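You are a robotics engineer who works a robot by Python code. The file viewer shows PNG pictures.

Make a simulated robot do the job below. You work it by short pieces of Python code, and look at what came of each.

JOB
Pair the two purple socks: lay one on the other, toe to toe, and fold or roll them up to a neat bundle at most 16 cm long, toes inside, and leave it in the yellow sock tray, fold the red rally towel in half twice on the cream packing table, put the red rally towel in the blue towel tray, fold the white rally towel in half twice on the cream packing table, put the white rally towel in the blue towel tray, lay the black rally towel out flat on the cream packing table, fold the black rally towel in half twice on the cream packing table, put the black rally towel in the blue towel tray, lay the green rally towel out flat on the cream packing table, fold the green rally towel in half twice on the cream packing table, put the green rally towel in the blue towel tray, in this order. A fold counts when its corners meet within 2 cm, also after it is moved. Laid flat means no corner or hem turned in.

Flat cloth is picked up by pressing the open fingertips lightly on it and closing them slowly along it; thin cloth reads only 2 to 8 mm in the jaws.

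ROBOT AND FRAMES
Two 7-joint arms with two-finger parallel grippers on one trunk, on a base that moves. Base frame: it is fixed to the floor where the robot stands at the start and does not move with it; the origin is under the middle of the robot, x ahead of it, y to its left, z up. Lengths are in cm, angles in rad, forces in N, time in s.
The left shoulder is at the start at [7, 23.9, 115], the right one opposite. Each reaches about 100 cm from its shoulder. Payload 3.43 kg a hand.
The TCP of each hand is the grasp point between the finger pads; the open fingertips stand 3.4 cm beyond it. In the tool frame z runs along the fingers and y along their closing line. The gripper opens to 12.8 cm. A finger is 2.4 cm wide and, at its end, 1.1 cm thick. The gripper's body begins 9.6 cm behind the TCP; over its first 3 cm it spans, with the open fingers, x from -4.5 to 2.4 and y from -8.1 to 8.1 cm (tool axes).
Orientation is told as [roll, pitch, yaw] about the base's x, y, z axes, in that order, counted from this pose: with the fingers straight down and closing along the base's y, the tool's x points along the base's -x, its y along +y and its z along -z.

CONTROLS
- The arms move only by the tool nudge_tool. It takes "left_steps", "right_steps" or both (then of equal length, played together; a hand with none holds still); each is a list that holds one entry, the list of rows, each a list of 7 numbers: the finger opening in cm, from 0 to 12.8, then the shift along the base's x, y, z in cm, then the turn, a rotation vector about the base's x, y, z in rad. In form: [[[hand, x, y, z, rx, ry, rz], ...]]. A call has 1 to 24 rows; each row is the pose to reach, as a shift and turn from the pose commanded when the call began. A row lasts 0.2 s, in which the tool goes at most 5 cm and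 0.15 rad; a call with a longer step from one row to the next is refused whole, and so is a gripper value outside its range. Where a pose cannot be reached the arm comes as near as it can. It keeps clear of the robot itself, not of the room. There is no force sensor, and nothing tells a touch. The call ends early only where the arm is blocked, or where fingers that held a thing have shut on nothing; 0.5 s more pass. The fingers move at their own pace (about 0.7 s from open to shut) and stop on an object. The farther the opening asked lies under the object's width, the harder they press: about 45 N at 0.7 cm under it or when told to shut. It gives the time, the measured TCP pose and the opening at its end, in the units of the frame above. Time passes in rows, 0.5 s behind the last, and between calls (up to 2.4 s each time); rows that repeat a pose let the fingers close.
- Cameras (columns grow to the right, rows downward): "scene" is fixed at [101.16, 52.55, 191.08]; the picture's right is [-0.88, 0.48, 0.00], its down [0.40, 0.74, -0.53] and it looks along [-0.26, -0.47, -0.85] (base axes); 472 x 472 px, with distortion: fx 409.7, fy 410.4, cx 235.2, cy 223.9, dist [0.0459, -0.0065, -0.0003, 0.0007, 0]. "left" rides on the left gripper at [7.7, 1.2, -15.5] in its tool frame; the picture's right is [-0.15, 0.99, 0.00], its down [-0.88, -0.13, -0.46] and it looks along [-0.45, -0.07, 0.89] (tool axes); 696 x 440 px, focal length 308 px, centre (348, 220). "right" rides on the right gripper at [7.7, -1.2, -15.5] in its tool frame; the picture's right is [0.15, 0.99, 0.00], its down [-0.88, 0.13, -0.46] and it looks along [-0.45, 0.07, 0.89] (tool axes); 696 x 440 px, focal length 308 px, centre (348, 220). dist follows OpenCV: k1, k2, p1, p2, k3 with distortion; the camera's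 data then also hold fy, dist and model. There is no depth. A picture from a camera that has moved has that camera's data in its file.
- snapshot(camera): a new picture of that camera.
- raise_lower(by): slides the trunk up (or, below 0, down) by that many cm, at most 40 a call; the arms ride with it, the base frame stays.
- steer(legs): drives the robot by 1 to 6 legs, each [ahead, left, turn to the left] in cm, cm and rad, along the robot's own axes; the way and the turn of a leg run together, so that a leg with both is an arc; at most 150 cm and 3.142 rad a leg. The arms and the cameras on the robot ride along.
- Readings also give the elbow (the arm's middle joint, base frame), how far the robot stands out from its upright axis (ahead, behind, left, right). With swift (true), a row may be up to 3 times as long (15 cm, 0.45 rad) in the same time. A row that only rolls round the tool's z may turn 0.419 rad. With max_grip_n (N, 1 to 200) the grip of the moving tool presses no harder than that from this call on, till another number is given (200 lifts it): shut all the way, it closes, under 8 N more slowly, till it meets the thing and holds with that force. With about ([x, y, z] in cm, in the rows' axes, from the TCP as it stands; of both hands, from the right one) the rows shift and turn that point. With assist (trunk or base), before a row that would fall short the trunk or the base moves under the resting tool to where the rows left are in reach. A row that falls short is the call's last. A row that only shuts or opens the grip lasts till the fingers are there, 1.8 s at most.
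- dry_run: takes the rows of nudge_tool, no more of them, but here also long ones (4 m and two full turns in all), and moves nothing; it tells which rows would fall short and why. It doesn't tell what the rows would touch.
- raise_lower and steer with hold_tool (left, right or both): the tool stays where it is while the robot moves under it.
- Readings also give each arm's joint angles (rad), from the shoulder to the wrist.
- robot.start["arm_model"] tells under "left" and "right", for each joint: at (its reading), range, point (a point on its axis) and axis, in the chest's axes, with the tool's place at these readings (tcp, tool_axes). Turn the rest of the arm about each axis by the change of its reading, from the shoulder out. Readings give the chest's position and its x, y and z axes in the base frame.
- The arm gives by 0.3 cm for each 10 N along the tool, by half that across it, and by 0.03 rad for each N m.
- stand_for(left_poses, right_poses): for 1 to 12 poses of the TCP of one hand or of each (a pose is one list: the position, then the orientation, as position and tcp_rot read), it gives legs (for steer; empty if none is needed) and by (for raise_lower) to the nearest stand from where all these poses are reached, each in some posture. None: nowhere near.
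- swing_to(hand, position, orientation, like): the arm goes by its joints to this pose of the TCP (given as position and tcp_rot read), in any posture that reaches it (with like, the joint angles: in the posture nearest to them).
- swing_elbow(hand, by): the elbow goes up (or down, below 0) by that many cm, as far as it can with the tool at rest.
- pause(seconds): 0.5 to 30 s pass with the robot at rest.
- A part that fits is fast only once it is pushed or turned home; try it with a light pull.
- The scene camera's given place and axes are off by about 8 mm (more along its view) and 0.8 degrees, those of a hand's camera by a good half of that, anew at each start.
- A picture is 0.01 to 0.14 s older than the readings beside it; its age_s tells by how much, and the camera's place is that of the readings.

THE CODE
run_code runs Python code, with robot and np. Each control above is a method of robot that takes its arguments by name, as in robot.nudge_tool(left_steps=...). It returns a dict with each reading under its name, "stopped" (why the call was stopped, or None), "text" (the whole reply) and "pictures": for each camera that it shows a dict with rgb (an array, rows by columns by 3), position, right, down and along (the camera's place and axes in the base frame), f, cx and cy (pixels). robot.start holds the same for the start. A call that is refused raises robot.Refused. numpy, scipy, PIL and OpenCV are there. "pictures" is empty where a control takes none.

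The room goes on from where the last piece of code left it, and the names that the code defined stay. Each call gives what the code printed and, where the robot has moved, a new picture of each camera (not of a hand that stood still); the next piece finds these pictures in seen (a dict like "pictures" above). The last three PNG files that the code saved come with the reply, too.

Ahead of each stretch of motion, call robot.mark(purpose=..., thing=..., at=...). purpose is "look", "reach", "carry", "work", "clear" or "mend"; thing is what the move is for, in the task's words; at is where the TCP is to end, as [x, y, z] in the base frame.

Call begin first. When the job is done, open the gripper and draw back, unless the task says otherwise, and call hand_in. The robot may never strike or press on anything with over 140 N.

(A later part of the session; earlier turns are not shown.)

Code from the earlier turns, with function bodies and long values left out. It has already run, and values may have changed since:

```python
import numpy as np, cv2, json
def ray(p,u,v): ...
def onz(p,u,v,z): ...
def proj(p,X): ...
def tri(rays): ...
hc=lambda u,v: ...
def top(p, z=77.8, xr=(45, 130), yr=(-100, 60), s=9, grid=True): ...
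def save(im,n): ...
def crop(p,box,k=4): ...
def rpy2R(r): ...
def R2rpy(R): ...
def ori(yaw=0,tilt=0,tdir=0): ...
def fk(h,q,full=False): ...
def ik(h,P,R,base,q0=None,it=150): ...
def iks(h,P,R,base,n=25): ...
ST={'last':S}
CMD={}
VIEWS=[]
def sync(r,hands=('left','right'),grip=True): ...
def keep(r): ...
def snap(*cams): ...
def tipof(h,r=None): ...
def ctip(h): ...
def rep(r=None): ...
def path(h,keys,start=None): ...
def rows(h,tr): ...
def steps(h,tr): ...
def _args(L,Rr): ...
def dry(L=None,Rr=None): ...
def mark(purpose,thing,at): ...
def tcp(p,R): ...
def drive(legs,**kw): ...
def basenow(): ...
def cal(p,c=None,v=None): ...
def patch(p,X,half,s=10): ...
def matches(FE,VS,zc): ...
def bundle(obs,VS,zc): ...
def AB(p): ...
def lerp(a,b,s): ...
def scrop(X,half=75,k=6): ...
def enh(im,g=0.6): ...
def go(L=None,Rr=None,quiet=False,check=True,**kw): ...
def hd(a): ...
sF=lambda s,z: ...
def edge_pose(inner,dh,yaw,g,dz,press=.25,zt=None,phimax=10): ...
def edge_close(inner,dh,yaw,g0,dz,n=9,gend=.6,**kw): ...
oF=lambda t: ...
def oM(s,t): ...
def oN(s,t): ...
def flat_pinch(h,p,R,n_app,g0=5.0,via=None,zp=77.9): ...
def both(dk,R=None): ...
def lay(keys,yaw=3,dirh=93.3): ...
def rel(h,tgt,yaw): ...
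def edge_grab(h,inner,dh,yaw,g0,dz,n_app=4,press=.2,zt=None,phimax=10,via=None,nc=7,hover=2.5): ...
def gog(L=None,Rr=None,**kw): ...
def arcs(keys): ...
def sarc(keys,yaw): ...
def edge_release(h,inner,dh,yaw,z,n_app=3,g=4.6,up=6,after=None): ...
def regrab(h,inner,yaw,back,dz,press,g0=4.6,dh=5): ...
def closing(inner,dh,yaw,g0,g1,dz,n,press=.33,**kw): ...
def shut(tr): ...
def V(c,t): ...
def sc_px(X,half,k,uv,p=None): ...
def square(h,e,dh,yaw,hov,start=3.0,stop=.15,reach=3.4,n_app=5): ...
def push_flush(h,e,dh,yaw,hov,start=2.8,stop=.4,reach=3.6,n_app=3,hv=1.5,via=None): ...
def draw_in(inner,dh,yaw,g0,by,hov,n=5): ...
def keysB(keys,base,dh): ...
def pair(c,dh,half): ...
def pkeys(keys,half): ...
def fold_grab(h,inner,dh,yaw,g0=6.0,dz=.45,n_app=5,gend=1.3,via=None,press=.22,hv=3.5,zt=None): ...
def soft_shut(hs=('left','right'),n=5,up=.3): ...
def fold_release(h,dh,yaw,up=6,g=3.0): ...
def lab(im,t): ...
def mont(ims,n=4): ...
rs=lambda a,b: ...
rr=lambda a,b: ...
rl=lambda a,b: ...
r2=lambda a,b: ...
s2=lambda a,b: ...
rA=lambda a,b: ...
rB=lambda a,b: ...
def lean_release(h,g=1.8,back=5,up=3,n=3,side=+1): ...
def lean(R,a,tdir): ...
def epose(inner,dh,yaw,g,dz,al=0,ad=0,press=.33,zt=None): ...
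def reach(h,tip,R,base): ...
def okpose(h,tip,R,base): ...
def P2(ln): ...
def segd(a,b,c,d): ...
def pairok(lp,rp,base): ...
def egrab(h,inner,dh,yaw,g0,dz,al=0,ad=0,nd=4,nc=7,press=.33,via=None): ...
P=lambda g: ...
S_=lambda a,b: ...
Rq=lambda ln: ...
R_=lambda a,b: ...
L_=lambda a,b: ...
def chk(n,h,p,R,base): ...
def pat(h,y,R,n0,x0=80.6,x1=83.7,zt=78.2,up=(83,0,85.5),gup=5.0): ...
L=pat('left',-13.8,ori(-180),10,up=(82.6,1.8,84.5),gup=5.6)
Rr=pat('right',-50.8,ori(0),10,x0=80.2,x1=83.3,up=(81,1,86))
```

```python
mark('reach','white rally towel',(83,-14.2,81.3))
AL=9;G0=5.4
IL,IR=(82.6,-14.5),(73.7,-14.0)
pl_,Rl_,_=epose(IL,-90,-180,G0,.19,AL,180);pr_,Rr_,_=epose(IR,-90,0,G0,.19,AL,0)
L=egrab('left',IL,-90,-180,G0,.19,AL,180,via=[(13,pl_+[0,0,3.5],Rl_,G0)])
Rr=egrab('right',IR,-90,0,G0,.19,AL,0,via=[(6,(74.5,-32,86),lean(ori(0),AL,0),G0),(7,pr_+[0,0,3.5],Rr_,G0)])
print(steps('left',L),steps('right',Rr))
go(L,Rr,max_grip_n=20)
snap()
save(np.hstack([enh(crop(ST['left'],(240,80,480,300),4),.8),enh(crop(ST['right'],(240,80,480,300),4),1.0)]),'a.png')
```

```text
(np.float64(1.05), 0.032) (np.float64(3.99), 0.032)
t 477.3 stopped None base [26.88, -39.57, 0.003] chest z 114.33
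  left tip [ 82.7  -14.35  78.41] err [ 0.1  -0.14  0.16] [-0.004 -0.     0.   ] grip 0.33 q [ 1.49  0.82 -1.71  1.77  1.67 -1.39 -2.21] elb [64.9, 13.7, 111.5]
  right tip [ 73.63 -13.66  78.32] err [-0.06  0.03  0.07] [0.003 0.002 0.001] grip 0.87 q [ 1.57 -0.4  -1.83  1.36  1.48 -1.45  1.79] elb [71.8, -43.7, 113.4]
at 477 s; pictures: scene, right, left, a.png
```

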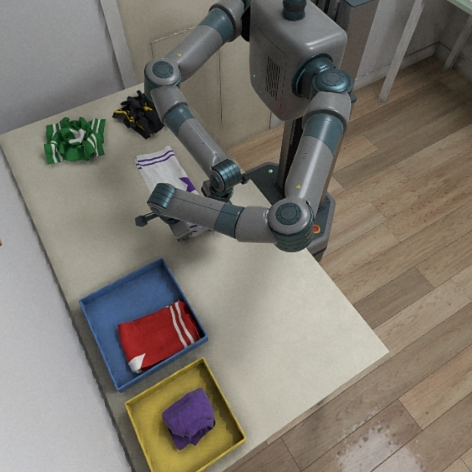

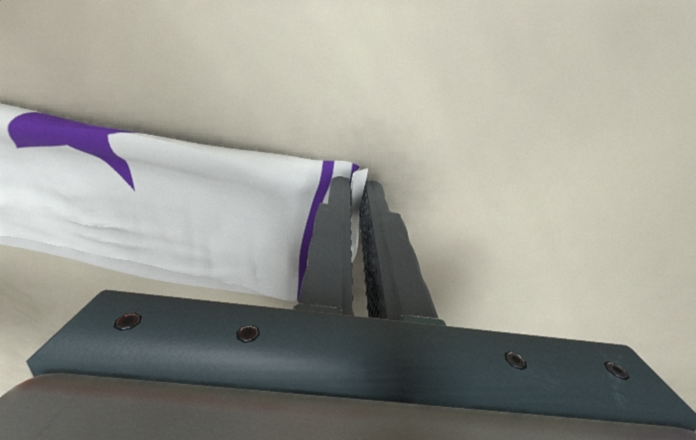

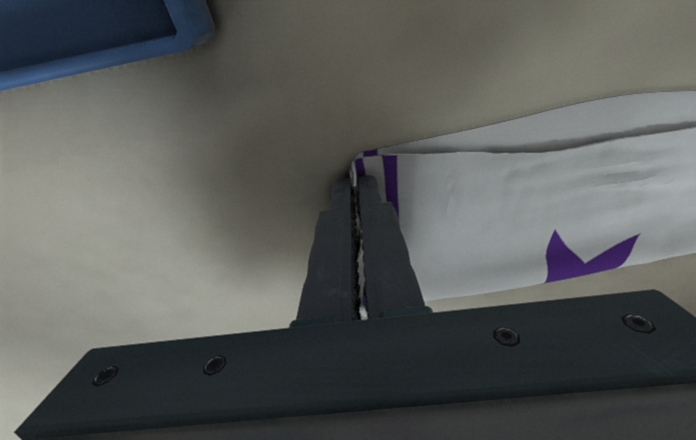

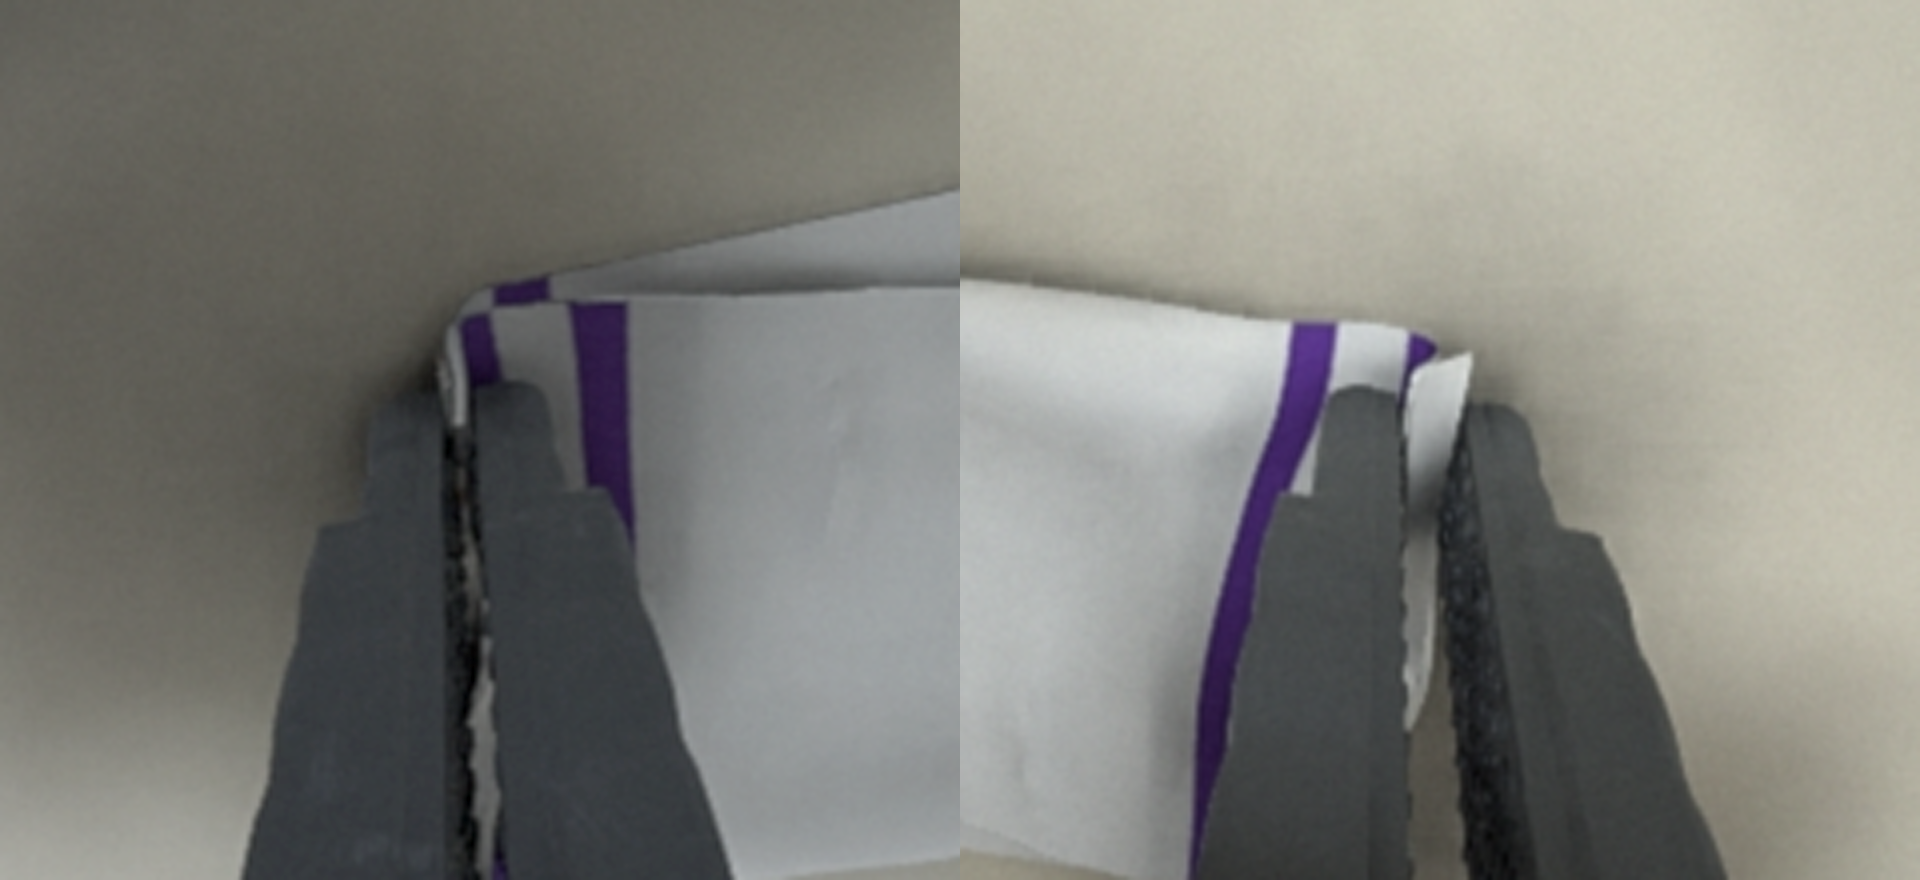

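```python
mark('work','white rally towel',(83,-47.5,85))
ks=[(4,-19.7,84.5,0,10),(6,-31,92,5,13),(4,-39,87.7,15,13),(5,-46,82.3,25,13)]
L=path('left',[(n,(82.7,y,z),lean(ori(-180,ln,90),a,180),None) for n,y,z,ln,a in ks])
Rr=path('right',[(n,(73.8,y+.4,z+.3),lean(ori(0,ln,90),a-1,0),None) for n,y,z,ln,a in ks])
print(steps('left',L),steps('right',Rr))
go(L,Rr,max_grip_n=20)
snap()
save(np.hstack([enh(crop(ST['left'],(220,60,500,320),3),.8),enh(crop(ST['right'],(220,60,500,320),3),1.0)]),'a.png')
save(np.hstack([enh(top(cal(ST['left']),78.5,xr=(66,90),yr=(-58,-28),s=30),.8),enh(top(cal(ST['right']),78.5,xr=(66,90),yr=(-58,-28),s=30),1.0)]),'b.png')
```

```text
(np.float64(2.62), 0.044) (np.float64(2.62), 0.044)
t 482.5 stopped None base [26.88, -39.56, 0.003] chest z 114.24
  left tip [ 82.77 -46.    82.31] err [0.06 0.01 0.02] [-0.001 -0.005  0.001] grip 0.33 q [ 1.58 -0.19 -1.84  1.1   1.78 -1.81 -1.92] elb [75.0, -26.8, 114.0]
  right tip [ 73.84 -45.61  82.61] err [ 0.03 -0.    0.01] [-0.    -0.004 -0.002] grip 0.87 q [ 1.5   0.75 -1.74  2.37  1.12 -1.04  1.66] elb [66.9, -90.3, 111.3]
at 483 s; pictures: scene, right, left, a.png, b.png
```

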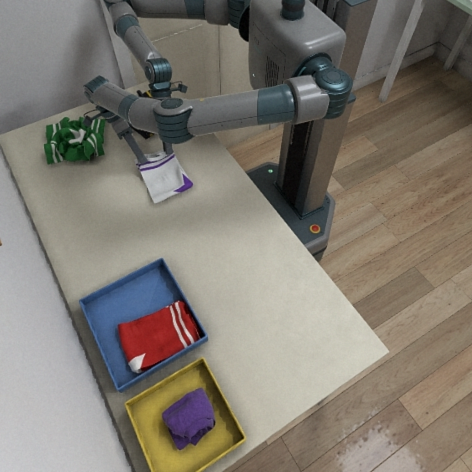

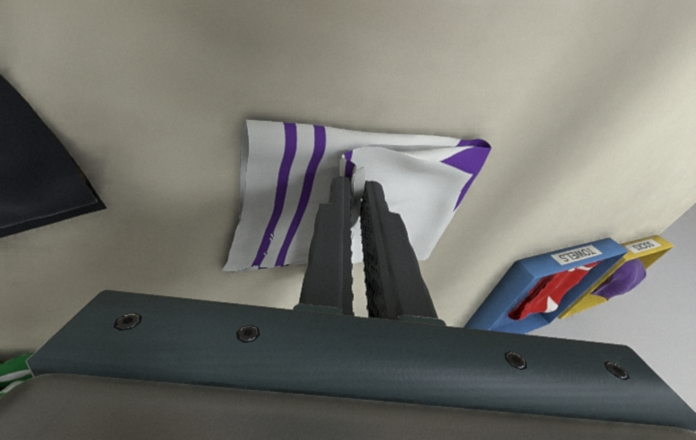

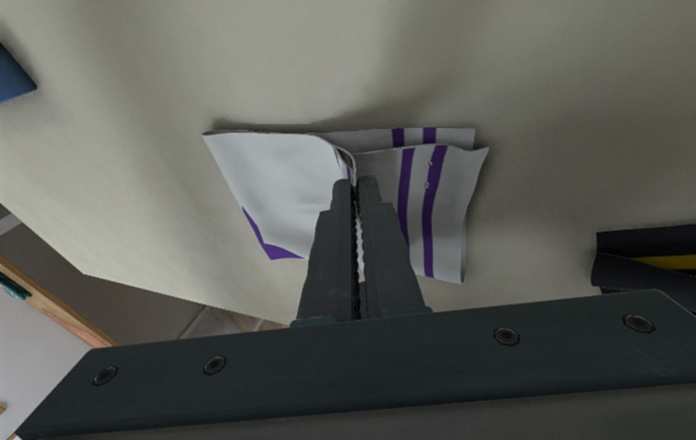

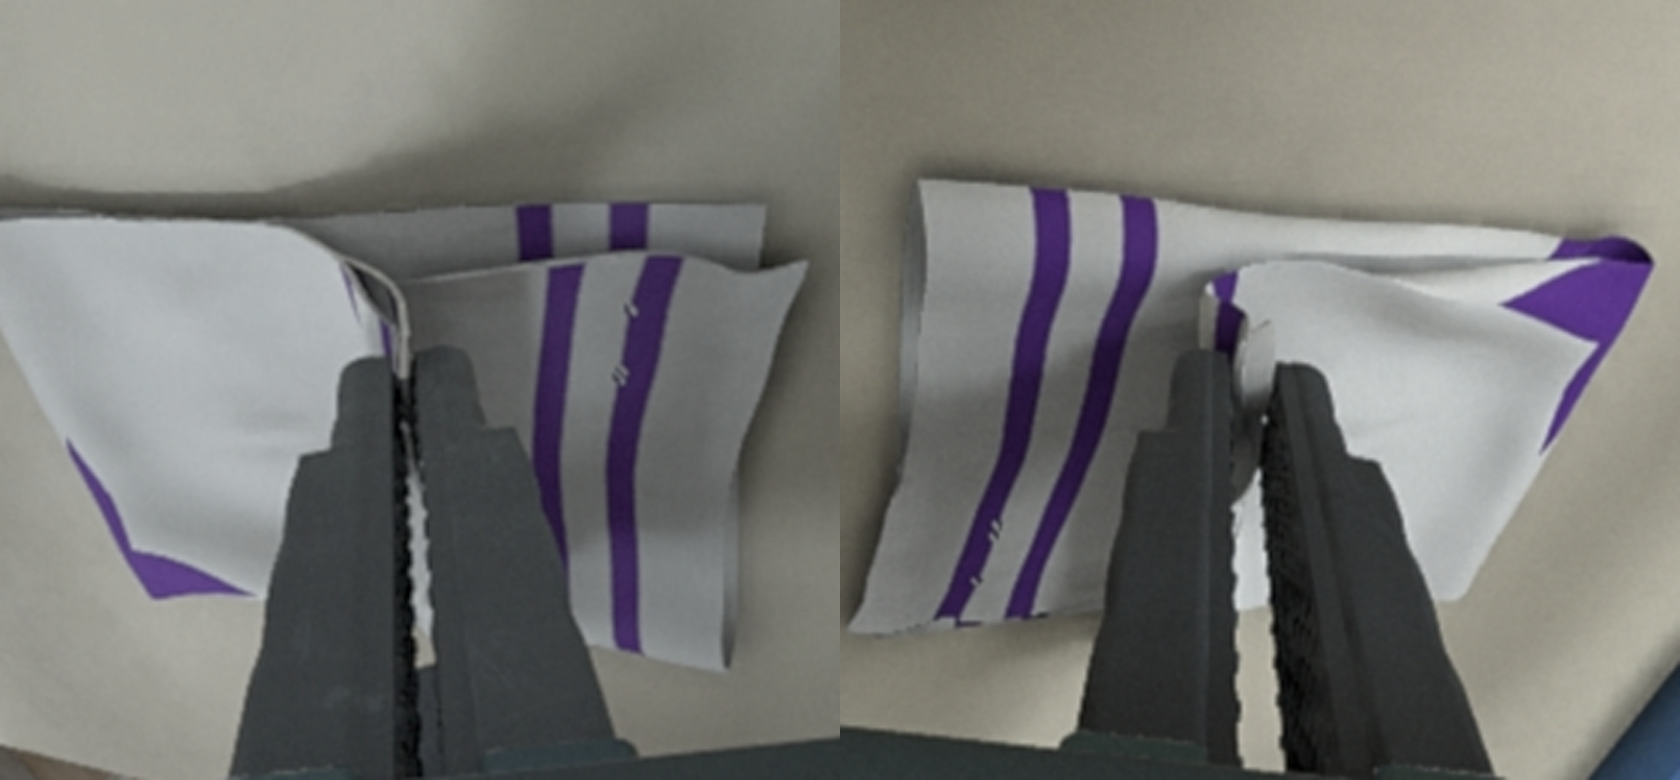

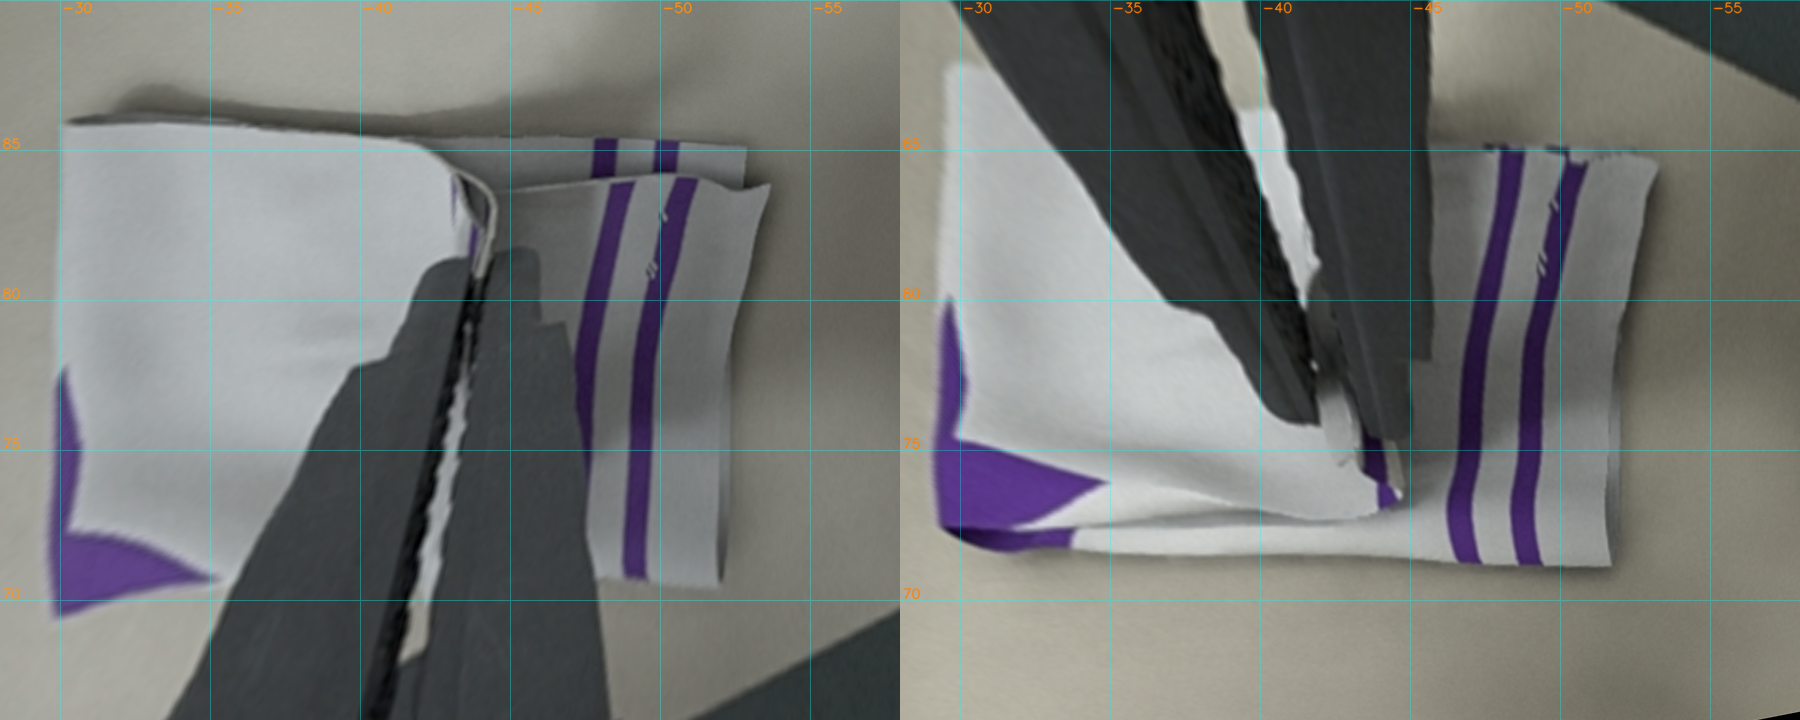

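```python
save(enh(top(cal(ST['scene']),78.7,xr=(66,90),yr=(-58,-24),s=30),.8),'a.png')
sc2=[v for v in VIEWS if v['cam']=='scene' and abs(v['t']-372.2)<.1][-1]
save(enh(top(cal(sc2),78.7,xr=(62,88),yr=(-42,-8),s=30),.7),'b.png')
sc3=[v for v in VIEWS if v['cam']=='scene' and abs(v['t']-384.1)<.1][-1]
save(enh(top(cal(sc3),78.7,xr=(62,88),yr=(-42,-8),s=30),.7),'c.png')
```

```text
at 483 s; pictures: a.png, b.png, c.png
```

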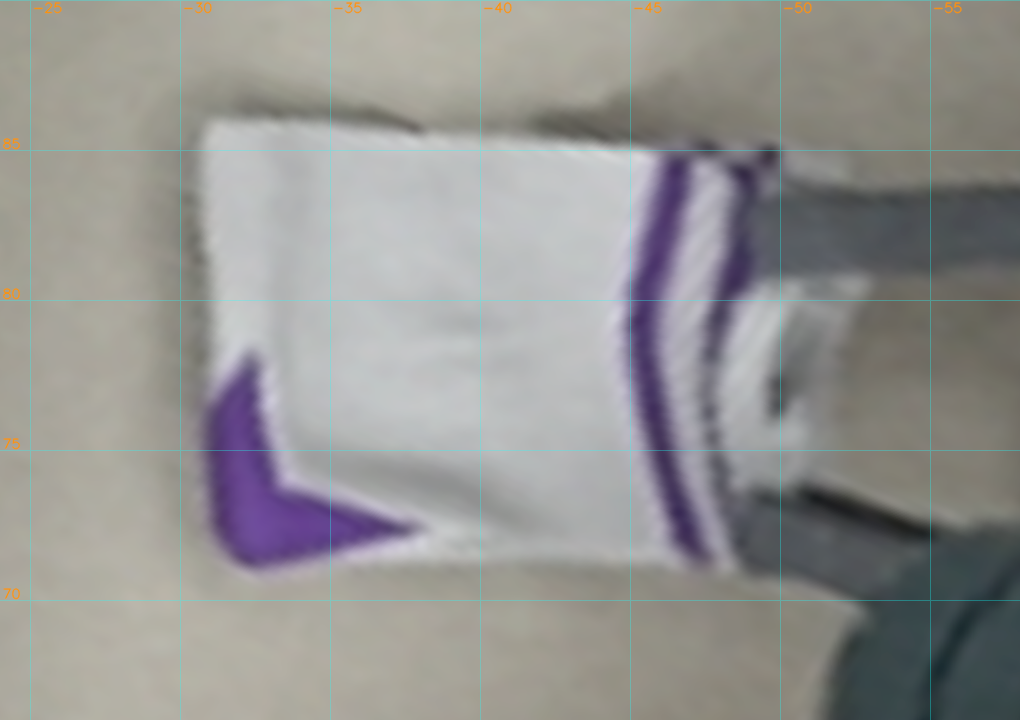

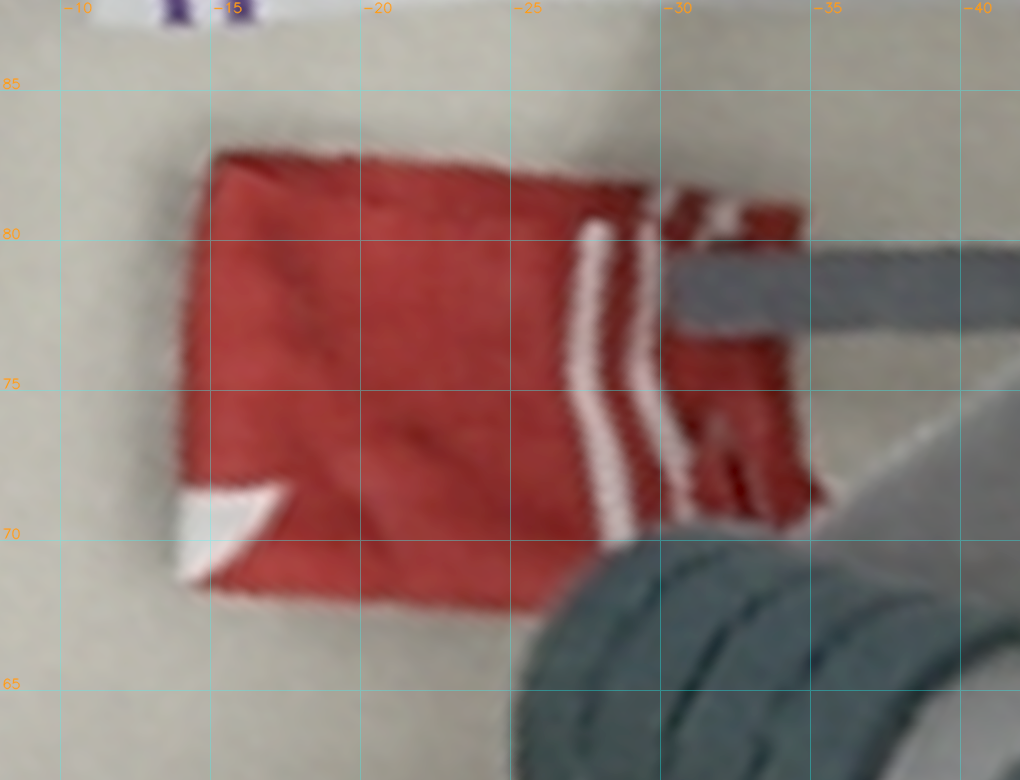

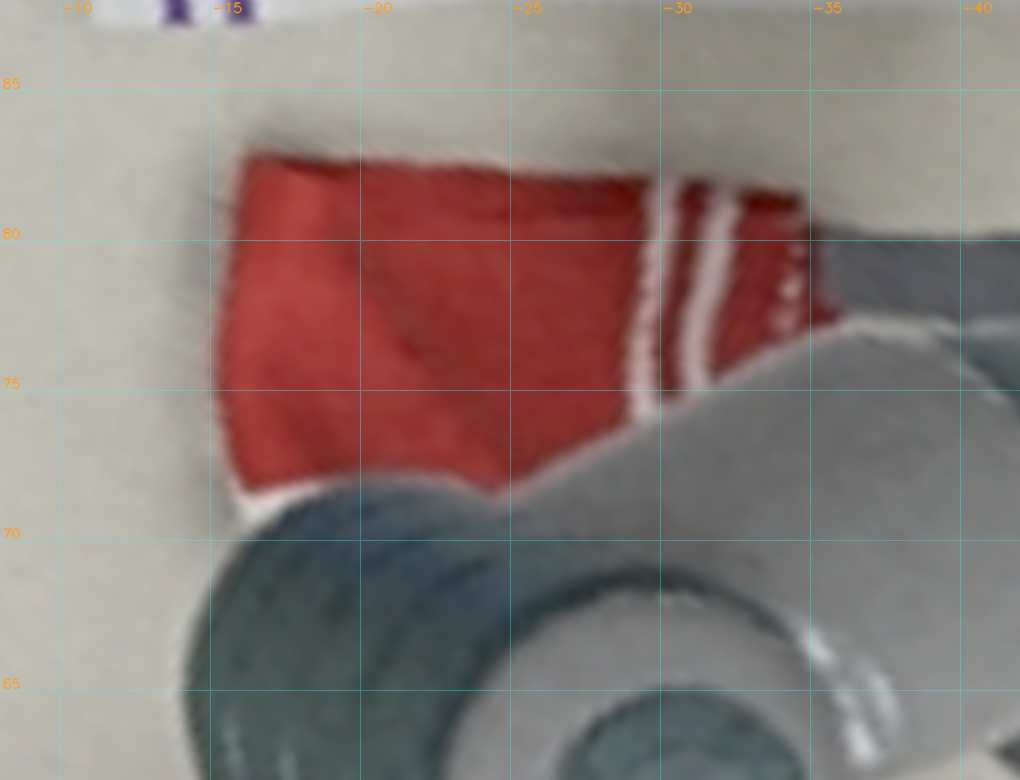

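```python
mark('work','white rally towel',(83.4,-51,83))
L=path('left',[(5,(82.6,-49.4,80.0),lean(ori(-180,27,90),13,180),None)])
Rr=path('right',[(5,(73.7,-48.6,81.0),lean(ori(0,27,90),10,0),None)])
go(L,Rr,max_grip_n=20)
snap()
save(np.hstack([enh(crop(ST['left'],(220,60,500,320),3),.8),enh(crop(ST['right'],(220,60,500,320),3),1.0)]),'a.png')
save(np.hstack([enh(top(cal(ST['left']),79.5,xr=(66,90),yr=(-58,-28),s=30),.8),enh(top(cal(ST['right']),80,xr=(66,90),yr=(-58,-28),s=30),1.0)]),'b.png')
save(enh(top(cal(ST['scene']),79.2,xr=(66,90),yr=(-58,-24),s=30),.8),'c.png')
```

```text
t 484.2 stopped None base [26.88, -39.56, 0.003] chest z 114.07
  left tip [ 82.68 -49.39  79.97] err [ 0.08  0.02 -0.02] [-0.005 -0.002  0.003] grip 0.33 q [ 1.54 -0.32 -1.88  0.92  1.77 -1.82 -1.98] elb [73.3, -31.8, 111.9]
  right tip [ 73.72 -48.53  80.95] err [ 0.02  0.08 -0.04] [-0.003 -0.001  0.001] grip 0.87 q [ 1.47  0.85 -1.76  2.34  1.17 -0.96  1.53] elb [64.0, -93.5, 110.4]
at 484 s; pictures: scene, right, left, a.png, b.png, c.png
```

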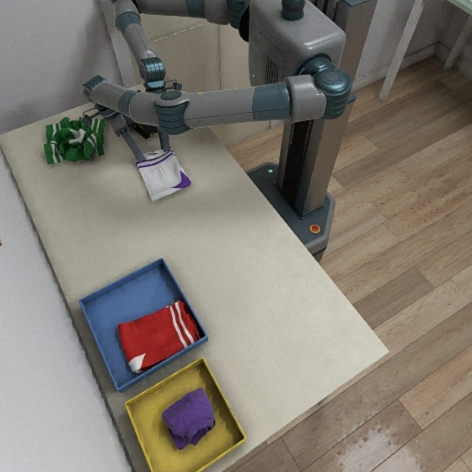

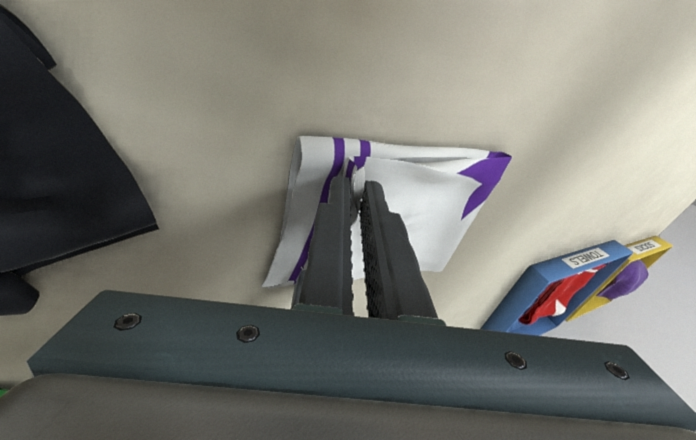

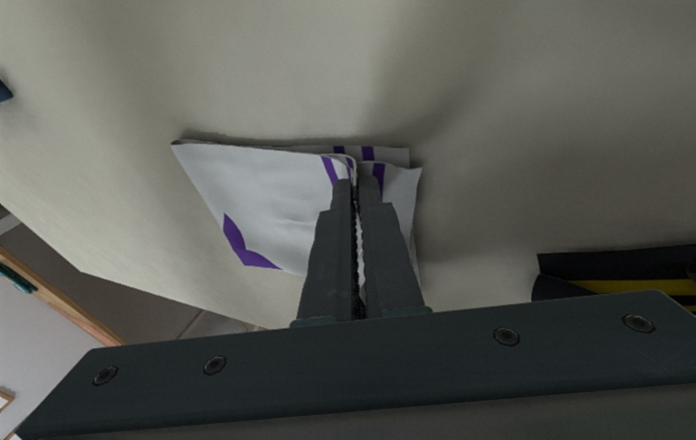

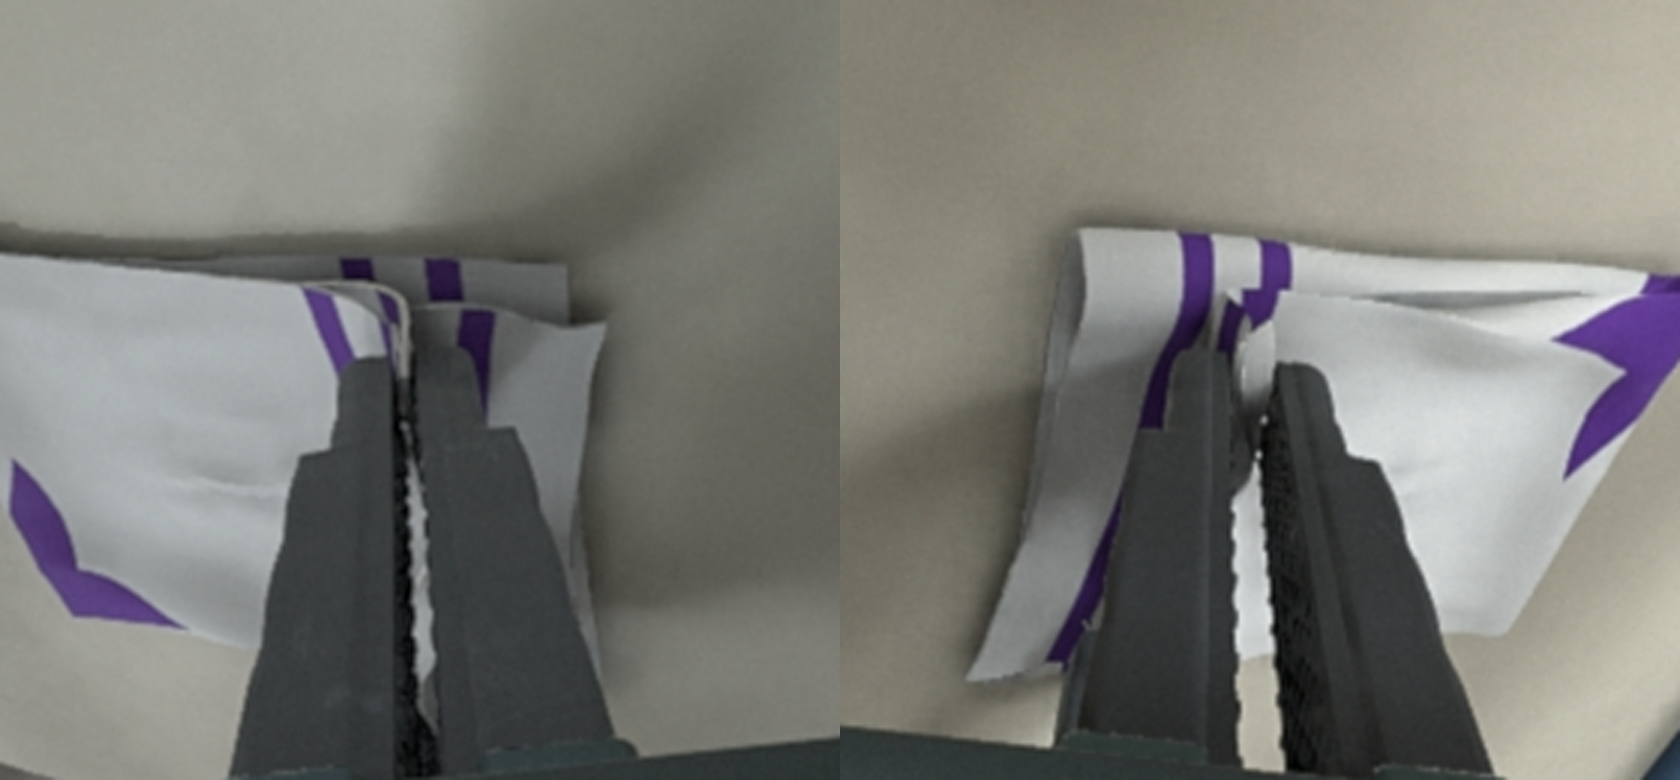

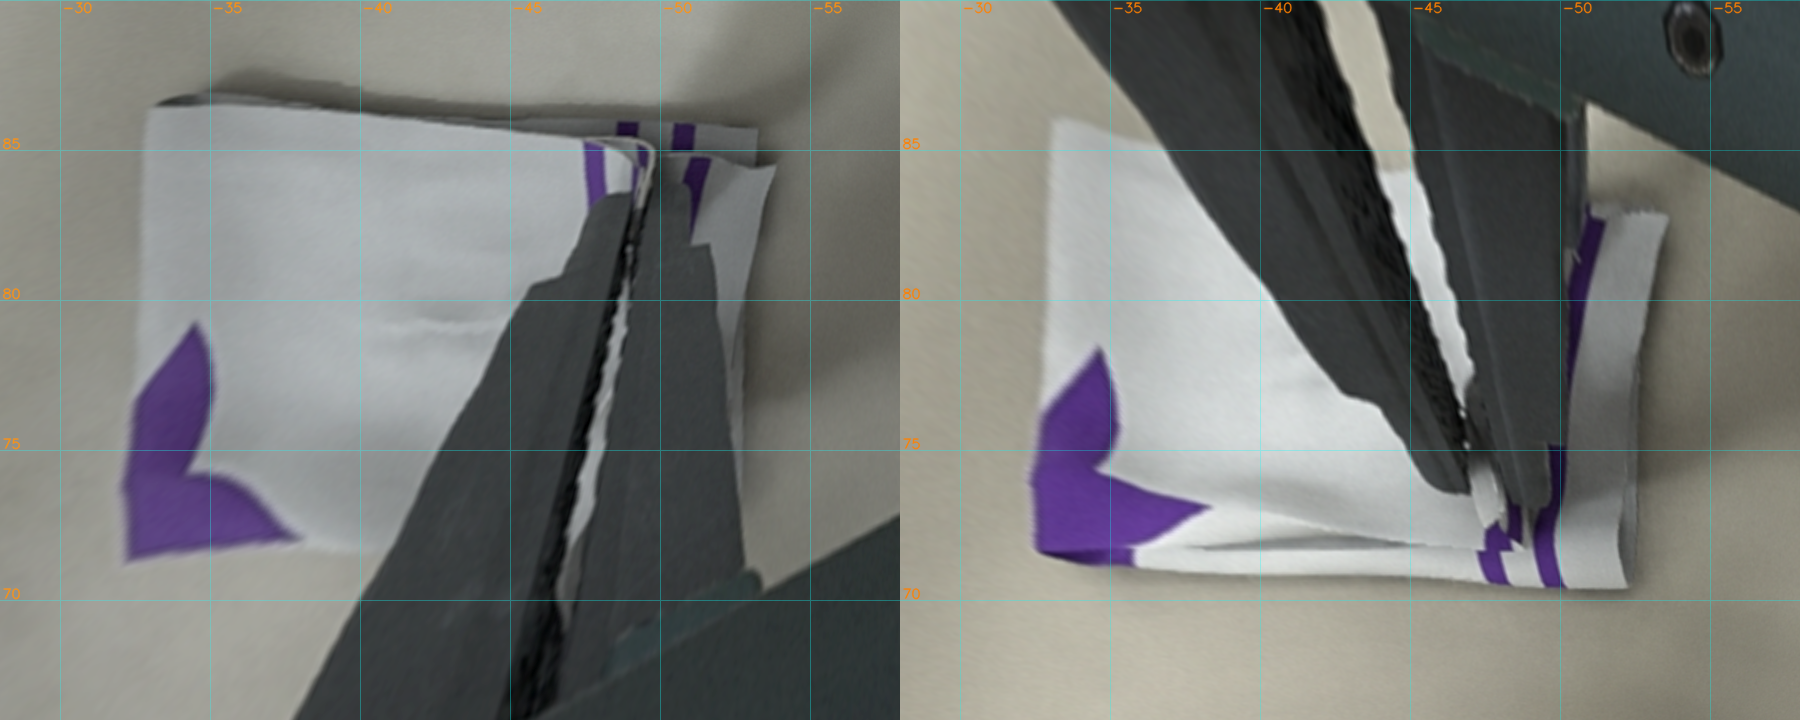

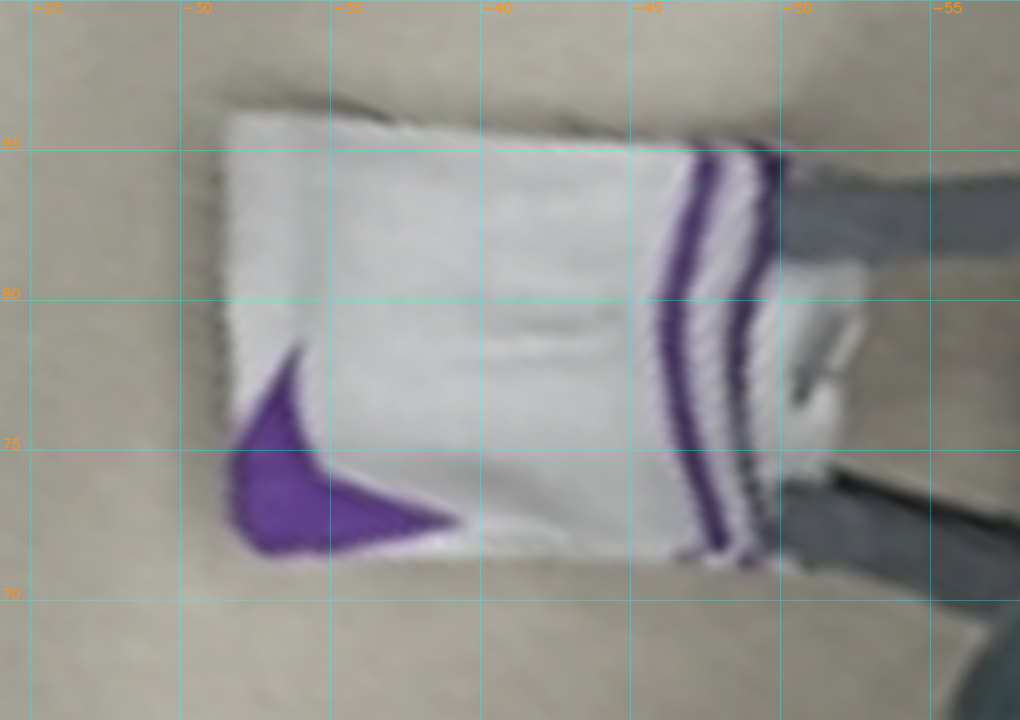

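```python
mark('clear','white rally towel',(84,-52,92))
p=ctip('left');R=CMD['left'][1]
L0=path('left',[(2,p+[-.1,-.45,-.05],None,None)])
Rr0=path('right',[(2,ctip('right')+[-.2,-.15,-.1],None,None)])
def rel(h,st,g,d,R2,n=3):
    p,R,_=st;y=R[:,1]*(1 if R[2,1]>0 else -1);p1=p+y*(g-.3)/2
    return path(h,[(n,p1,None,g),(4,p1+d,R2,g+.5)],start=st)
L=L0+rel('left',L0[-1],2.8,np.array([.7,-1.7,5.0]),lean(ori(-180,21,90),13,180))
Rr=Rr0+rel('right',Rr0[-1],3.0,np.array([-.6,-1.7,5.0]),lean(ori(0,21,90),10,0))
L+=path('left',[(4,(83.3,-50,87.5),lean(ori(-180,8,90),13,180),4)],start=L[-1])
Rr+=path('right',[(4,(73,-50,88),lean(ori(0,8,90),10,0),4)],start=Rr[-1])
go(L,Rr,max_grip_n=20)
snap()
save(np.hstack([enh(crop(ST['left'],(220,60,500,320),3),.8),enh(crop(ST['right'],(220,60,500,320),3),1.0)]),'a.png')
save(np.hstack([enh(top(cal(ST['left']),78.9,xr=(66,90),yr=(-58,-28),s=30),.8),enh(top(cal(ST['right']),78.9,xr=(66,90),yr=(-58,-28),s=30),1.0)]),'b.png')
save(enh(top(cal(ST['scene']),78.9,xr=(66,90),yr=(-58,-24),s=30),.8),'c.png')
```

```text
t 487.4 stopped None base [26.88, -39.56, 0.003] chest z 114.23
  left tip [ 83.3  -50.06  87.45] err [-0.02 -0.06 -0.05] [ 0.    -0.004 -0.   ] grip 3.87 q [ 1.64 -0.09 -1.7   1.2   1.85 -1.67 -1.88] elb [75.9, -22.5, 116.8]
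  right tip [ 73.   -50.03  87.92] err [-0.01 -0.03 -0.08] [ 0.    -0.    -0.002] grip 3.87 q [ 1.73  0.66 -1.76  2.38  1.4  -1.31  1.73] elb [69.0, -87.1, 119.5]
at 487 s; pictures: scene, right, left, a.png, b.png, c.png
```

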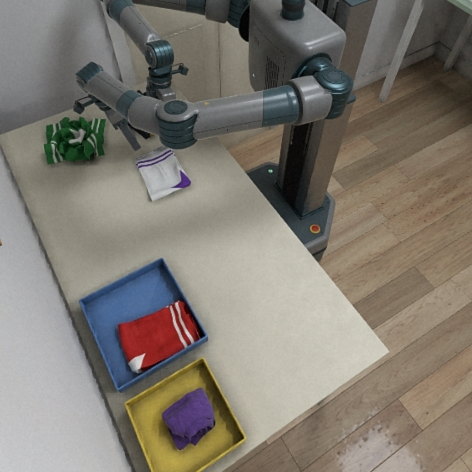

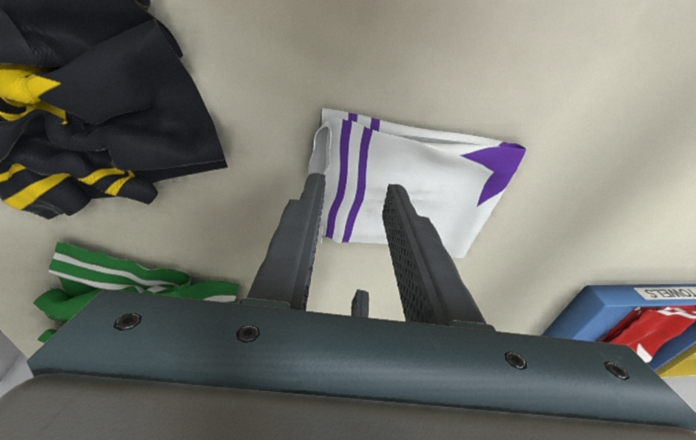

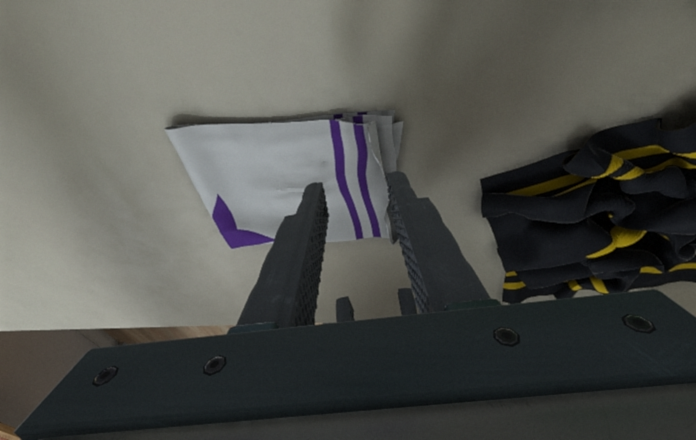

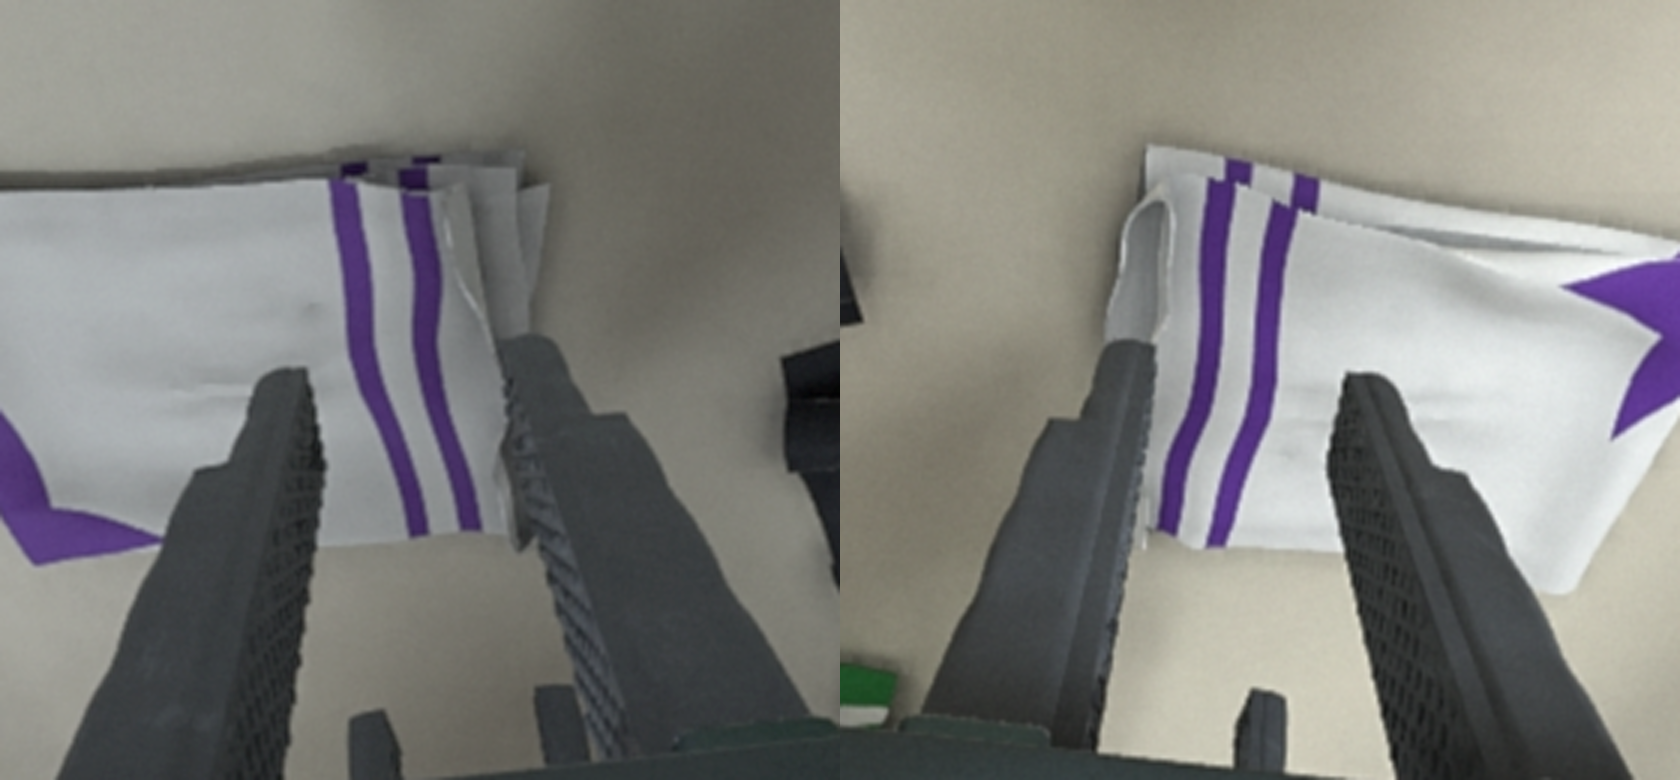

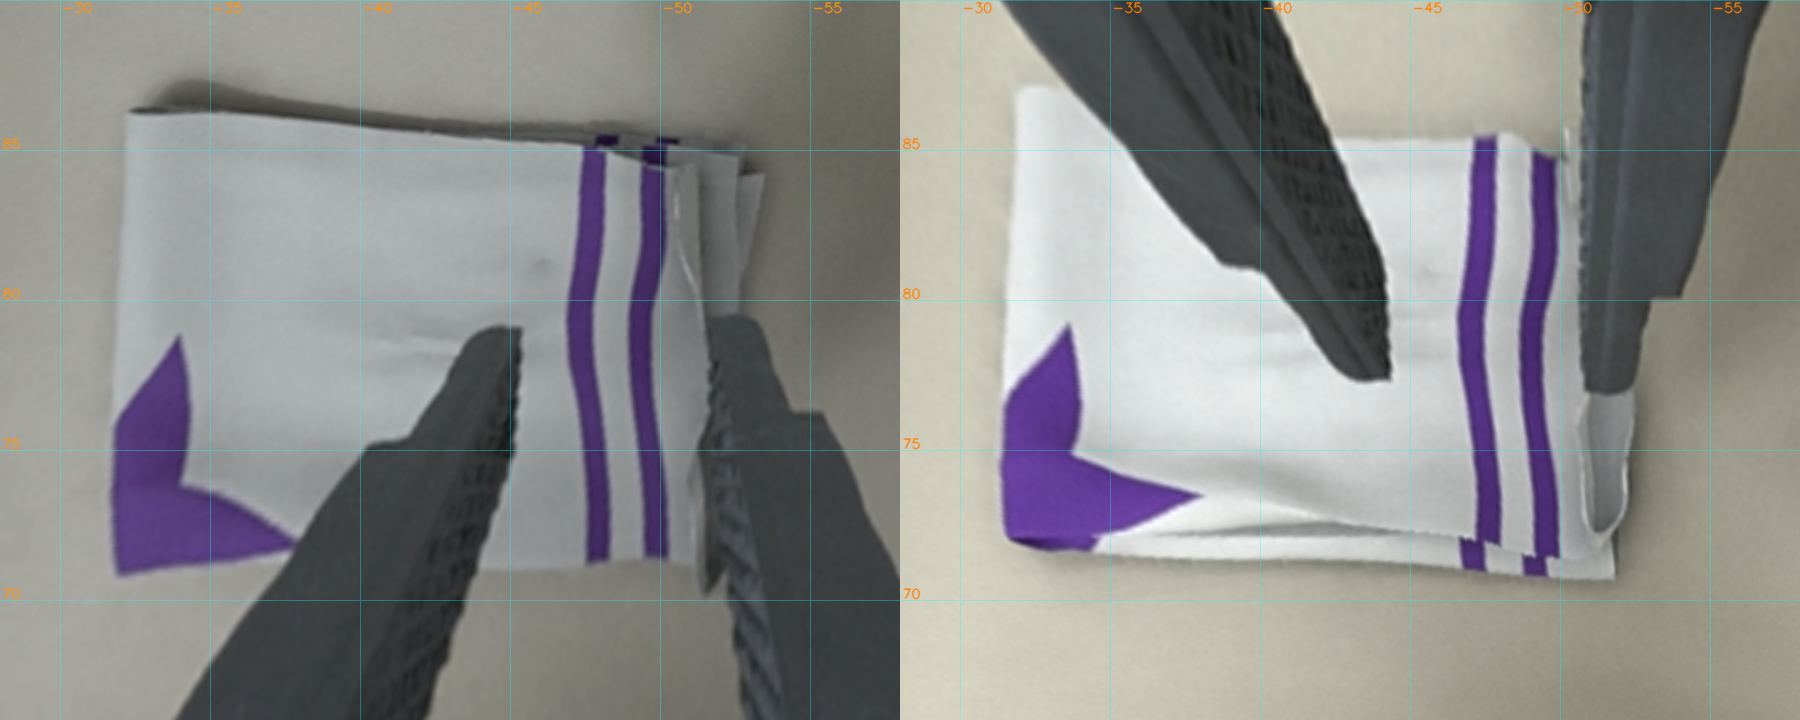

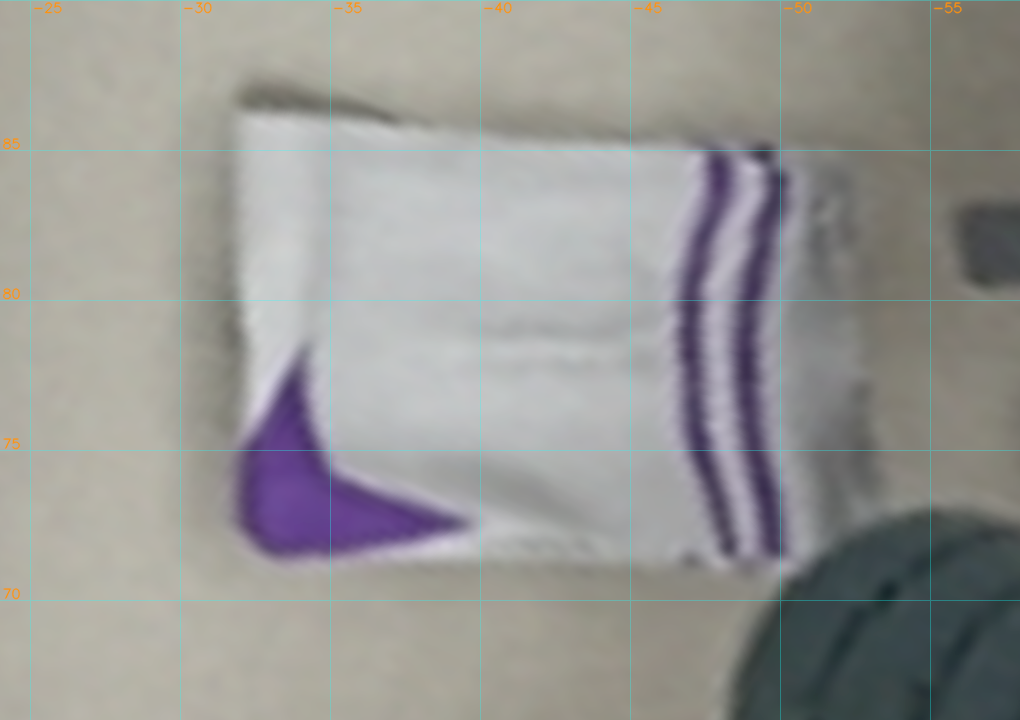

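```python
mark('work','white rally towel',(83.8,-51.4,82))
Rl=lean(ori(-180),9,180);Rn=lean(ori(0),10,0)
L=path('left',[(5,(83.5,-47.9,81.3),Rl,0.5),(3,(83.5,-48.4,79.7),None,None),(4,(83.6,-51.3,79.4),None,None),(2,(83.6,-51.4,78.66),None,None),(2,(83.6,-51.4,78.6),None,None),(5,(83,-49.5,85.5),None,4.5)])
Rr=path('right',[(5,(73.4,-47.6,82.6),Rn,0.5),(3,(73.4,-48.1,80.9),None,None),(4,(73.4,-51.1,80.3),None,None),(2,(73.4,-51.2,78.9),None,None),(2,(73.4,-51.2,78.65),None,None),(5,(72.5,-51,86.5),None,6.0)])
go(L,Rr)
snap()
save(np.hstack([enh(crop(ST['left'],(220,60,500,320),3),.8),enh(crop(ST['right'],(220,60,500,320),3),1.0)]),'a.png')
save(np.hstack([enh(top(cal(ST['left']),78.7,xr=(66,90),yr=(-58,-28),s=30),.8),enh(top(cal(ST['right']),78.9,xr=(66,90),yr=(-58,-28),s=30),1.0)]),'b.png')
```

```text
t 492.1 stopped None base [26.88, -39.56, 0.003] chest z 114.22
  left tip [ 83.05 -49.48  85.52] err [0.04 0.01 0.02] [ 0.002 -0.002  0.001] grip 4.53 q [ 1.6   0.03 -1.67  1.4   1.77 -1.52 -1.79] elb [76.5, -17.3, 115.4]
  right tip [ 72.5  -50.97  86.43] err [ 0.    0.02 -0.07] [ 0.002 -0.    -0.002] grip 6.03 q [ 1.74  0.57 -1.81  2.37  1.4  -1.4   1.81] elb [70.9, -83.9, 120.1]
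at 492 s; pictures: scene, right, left, a.png, b.png
```

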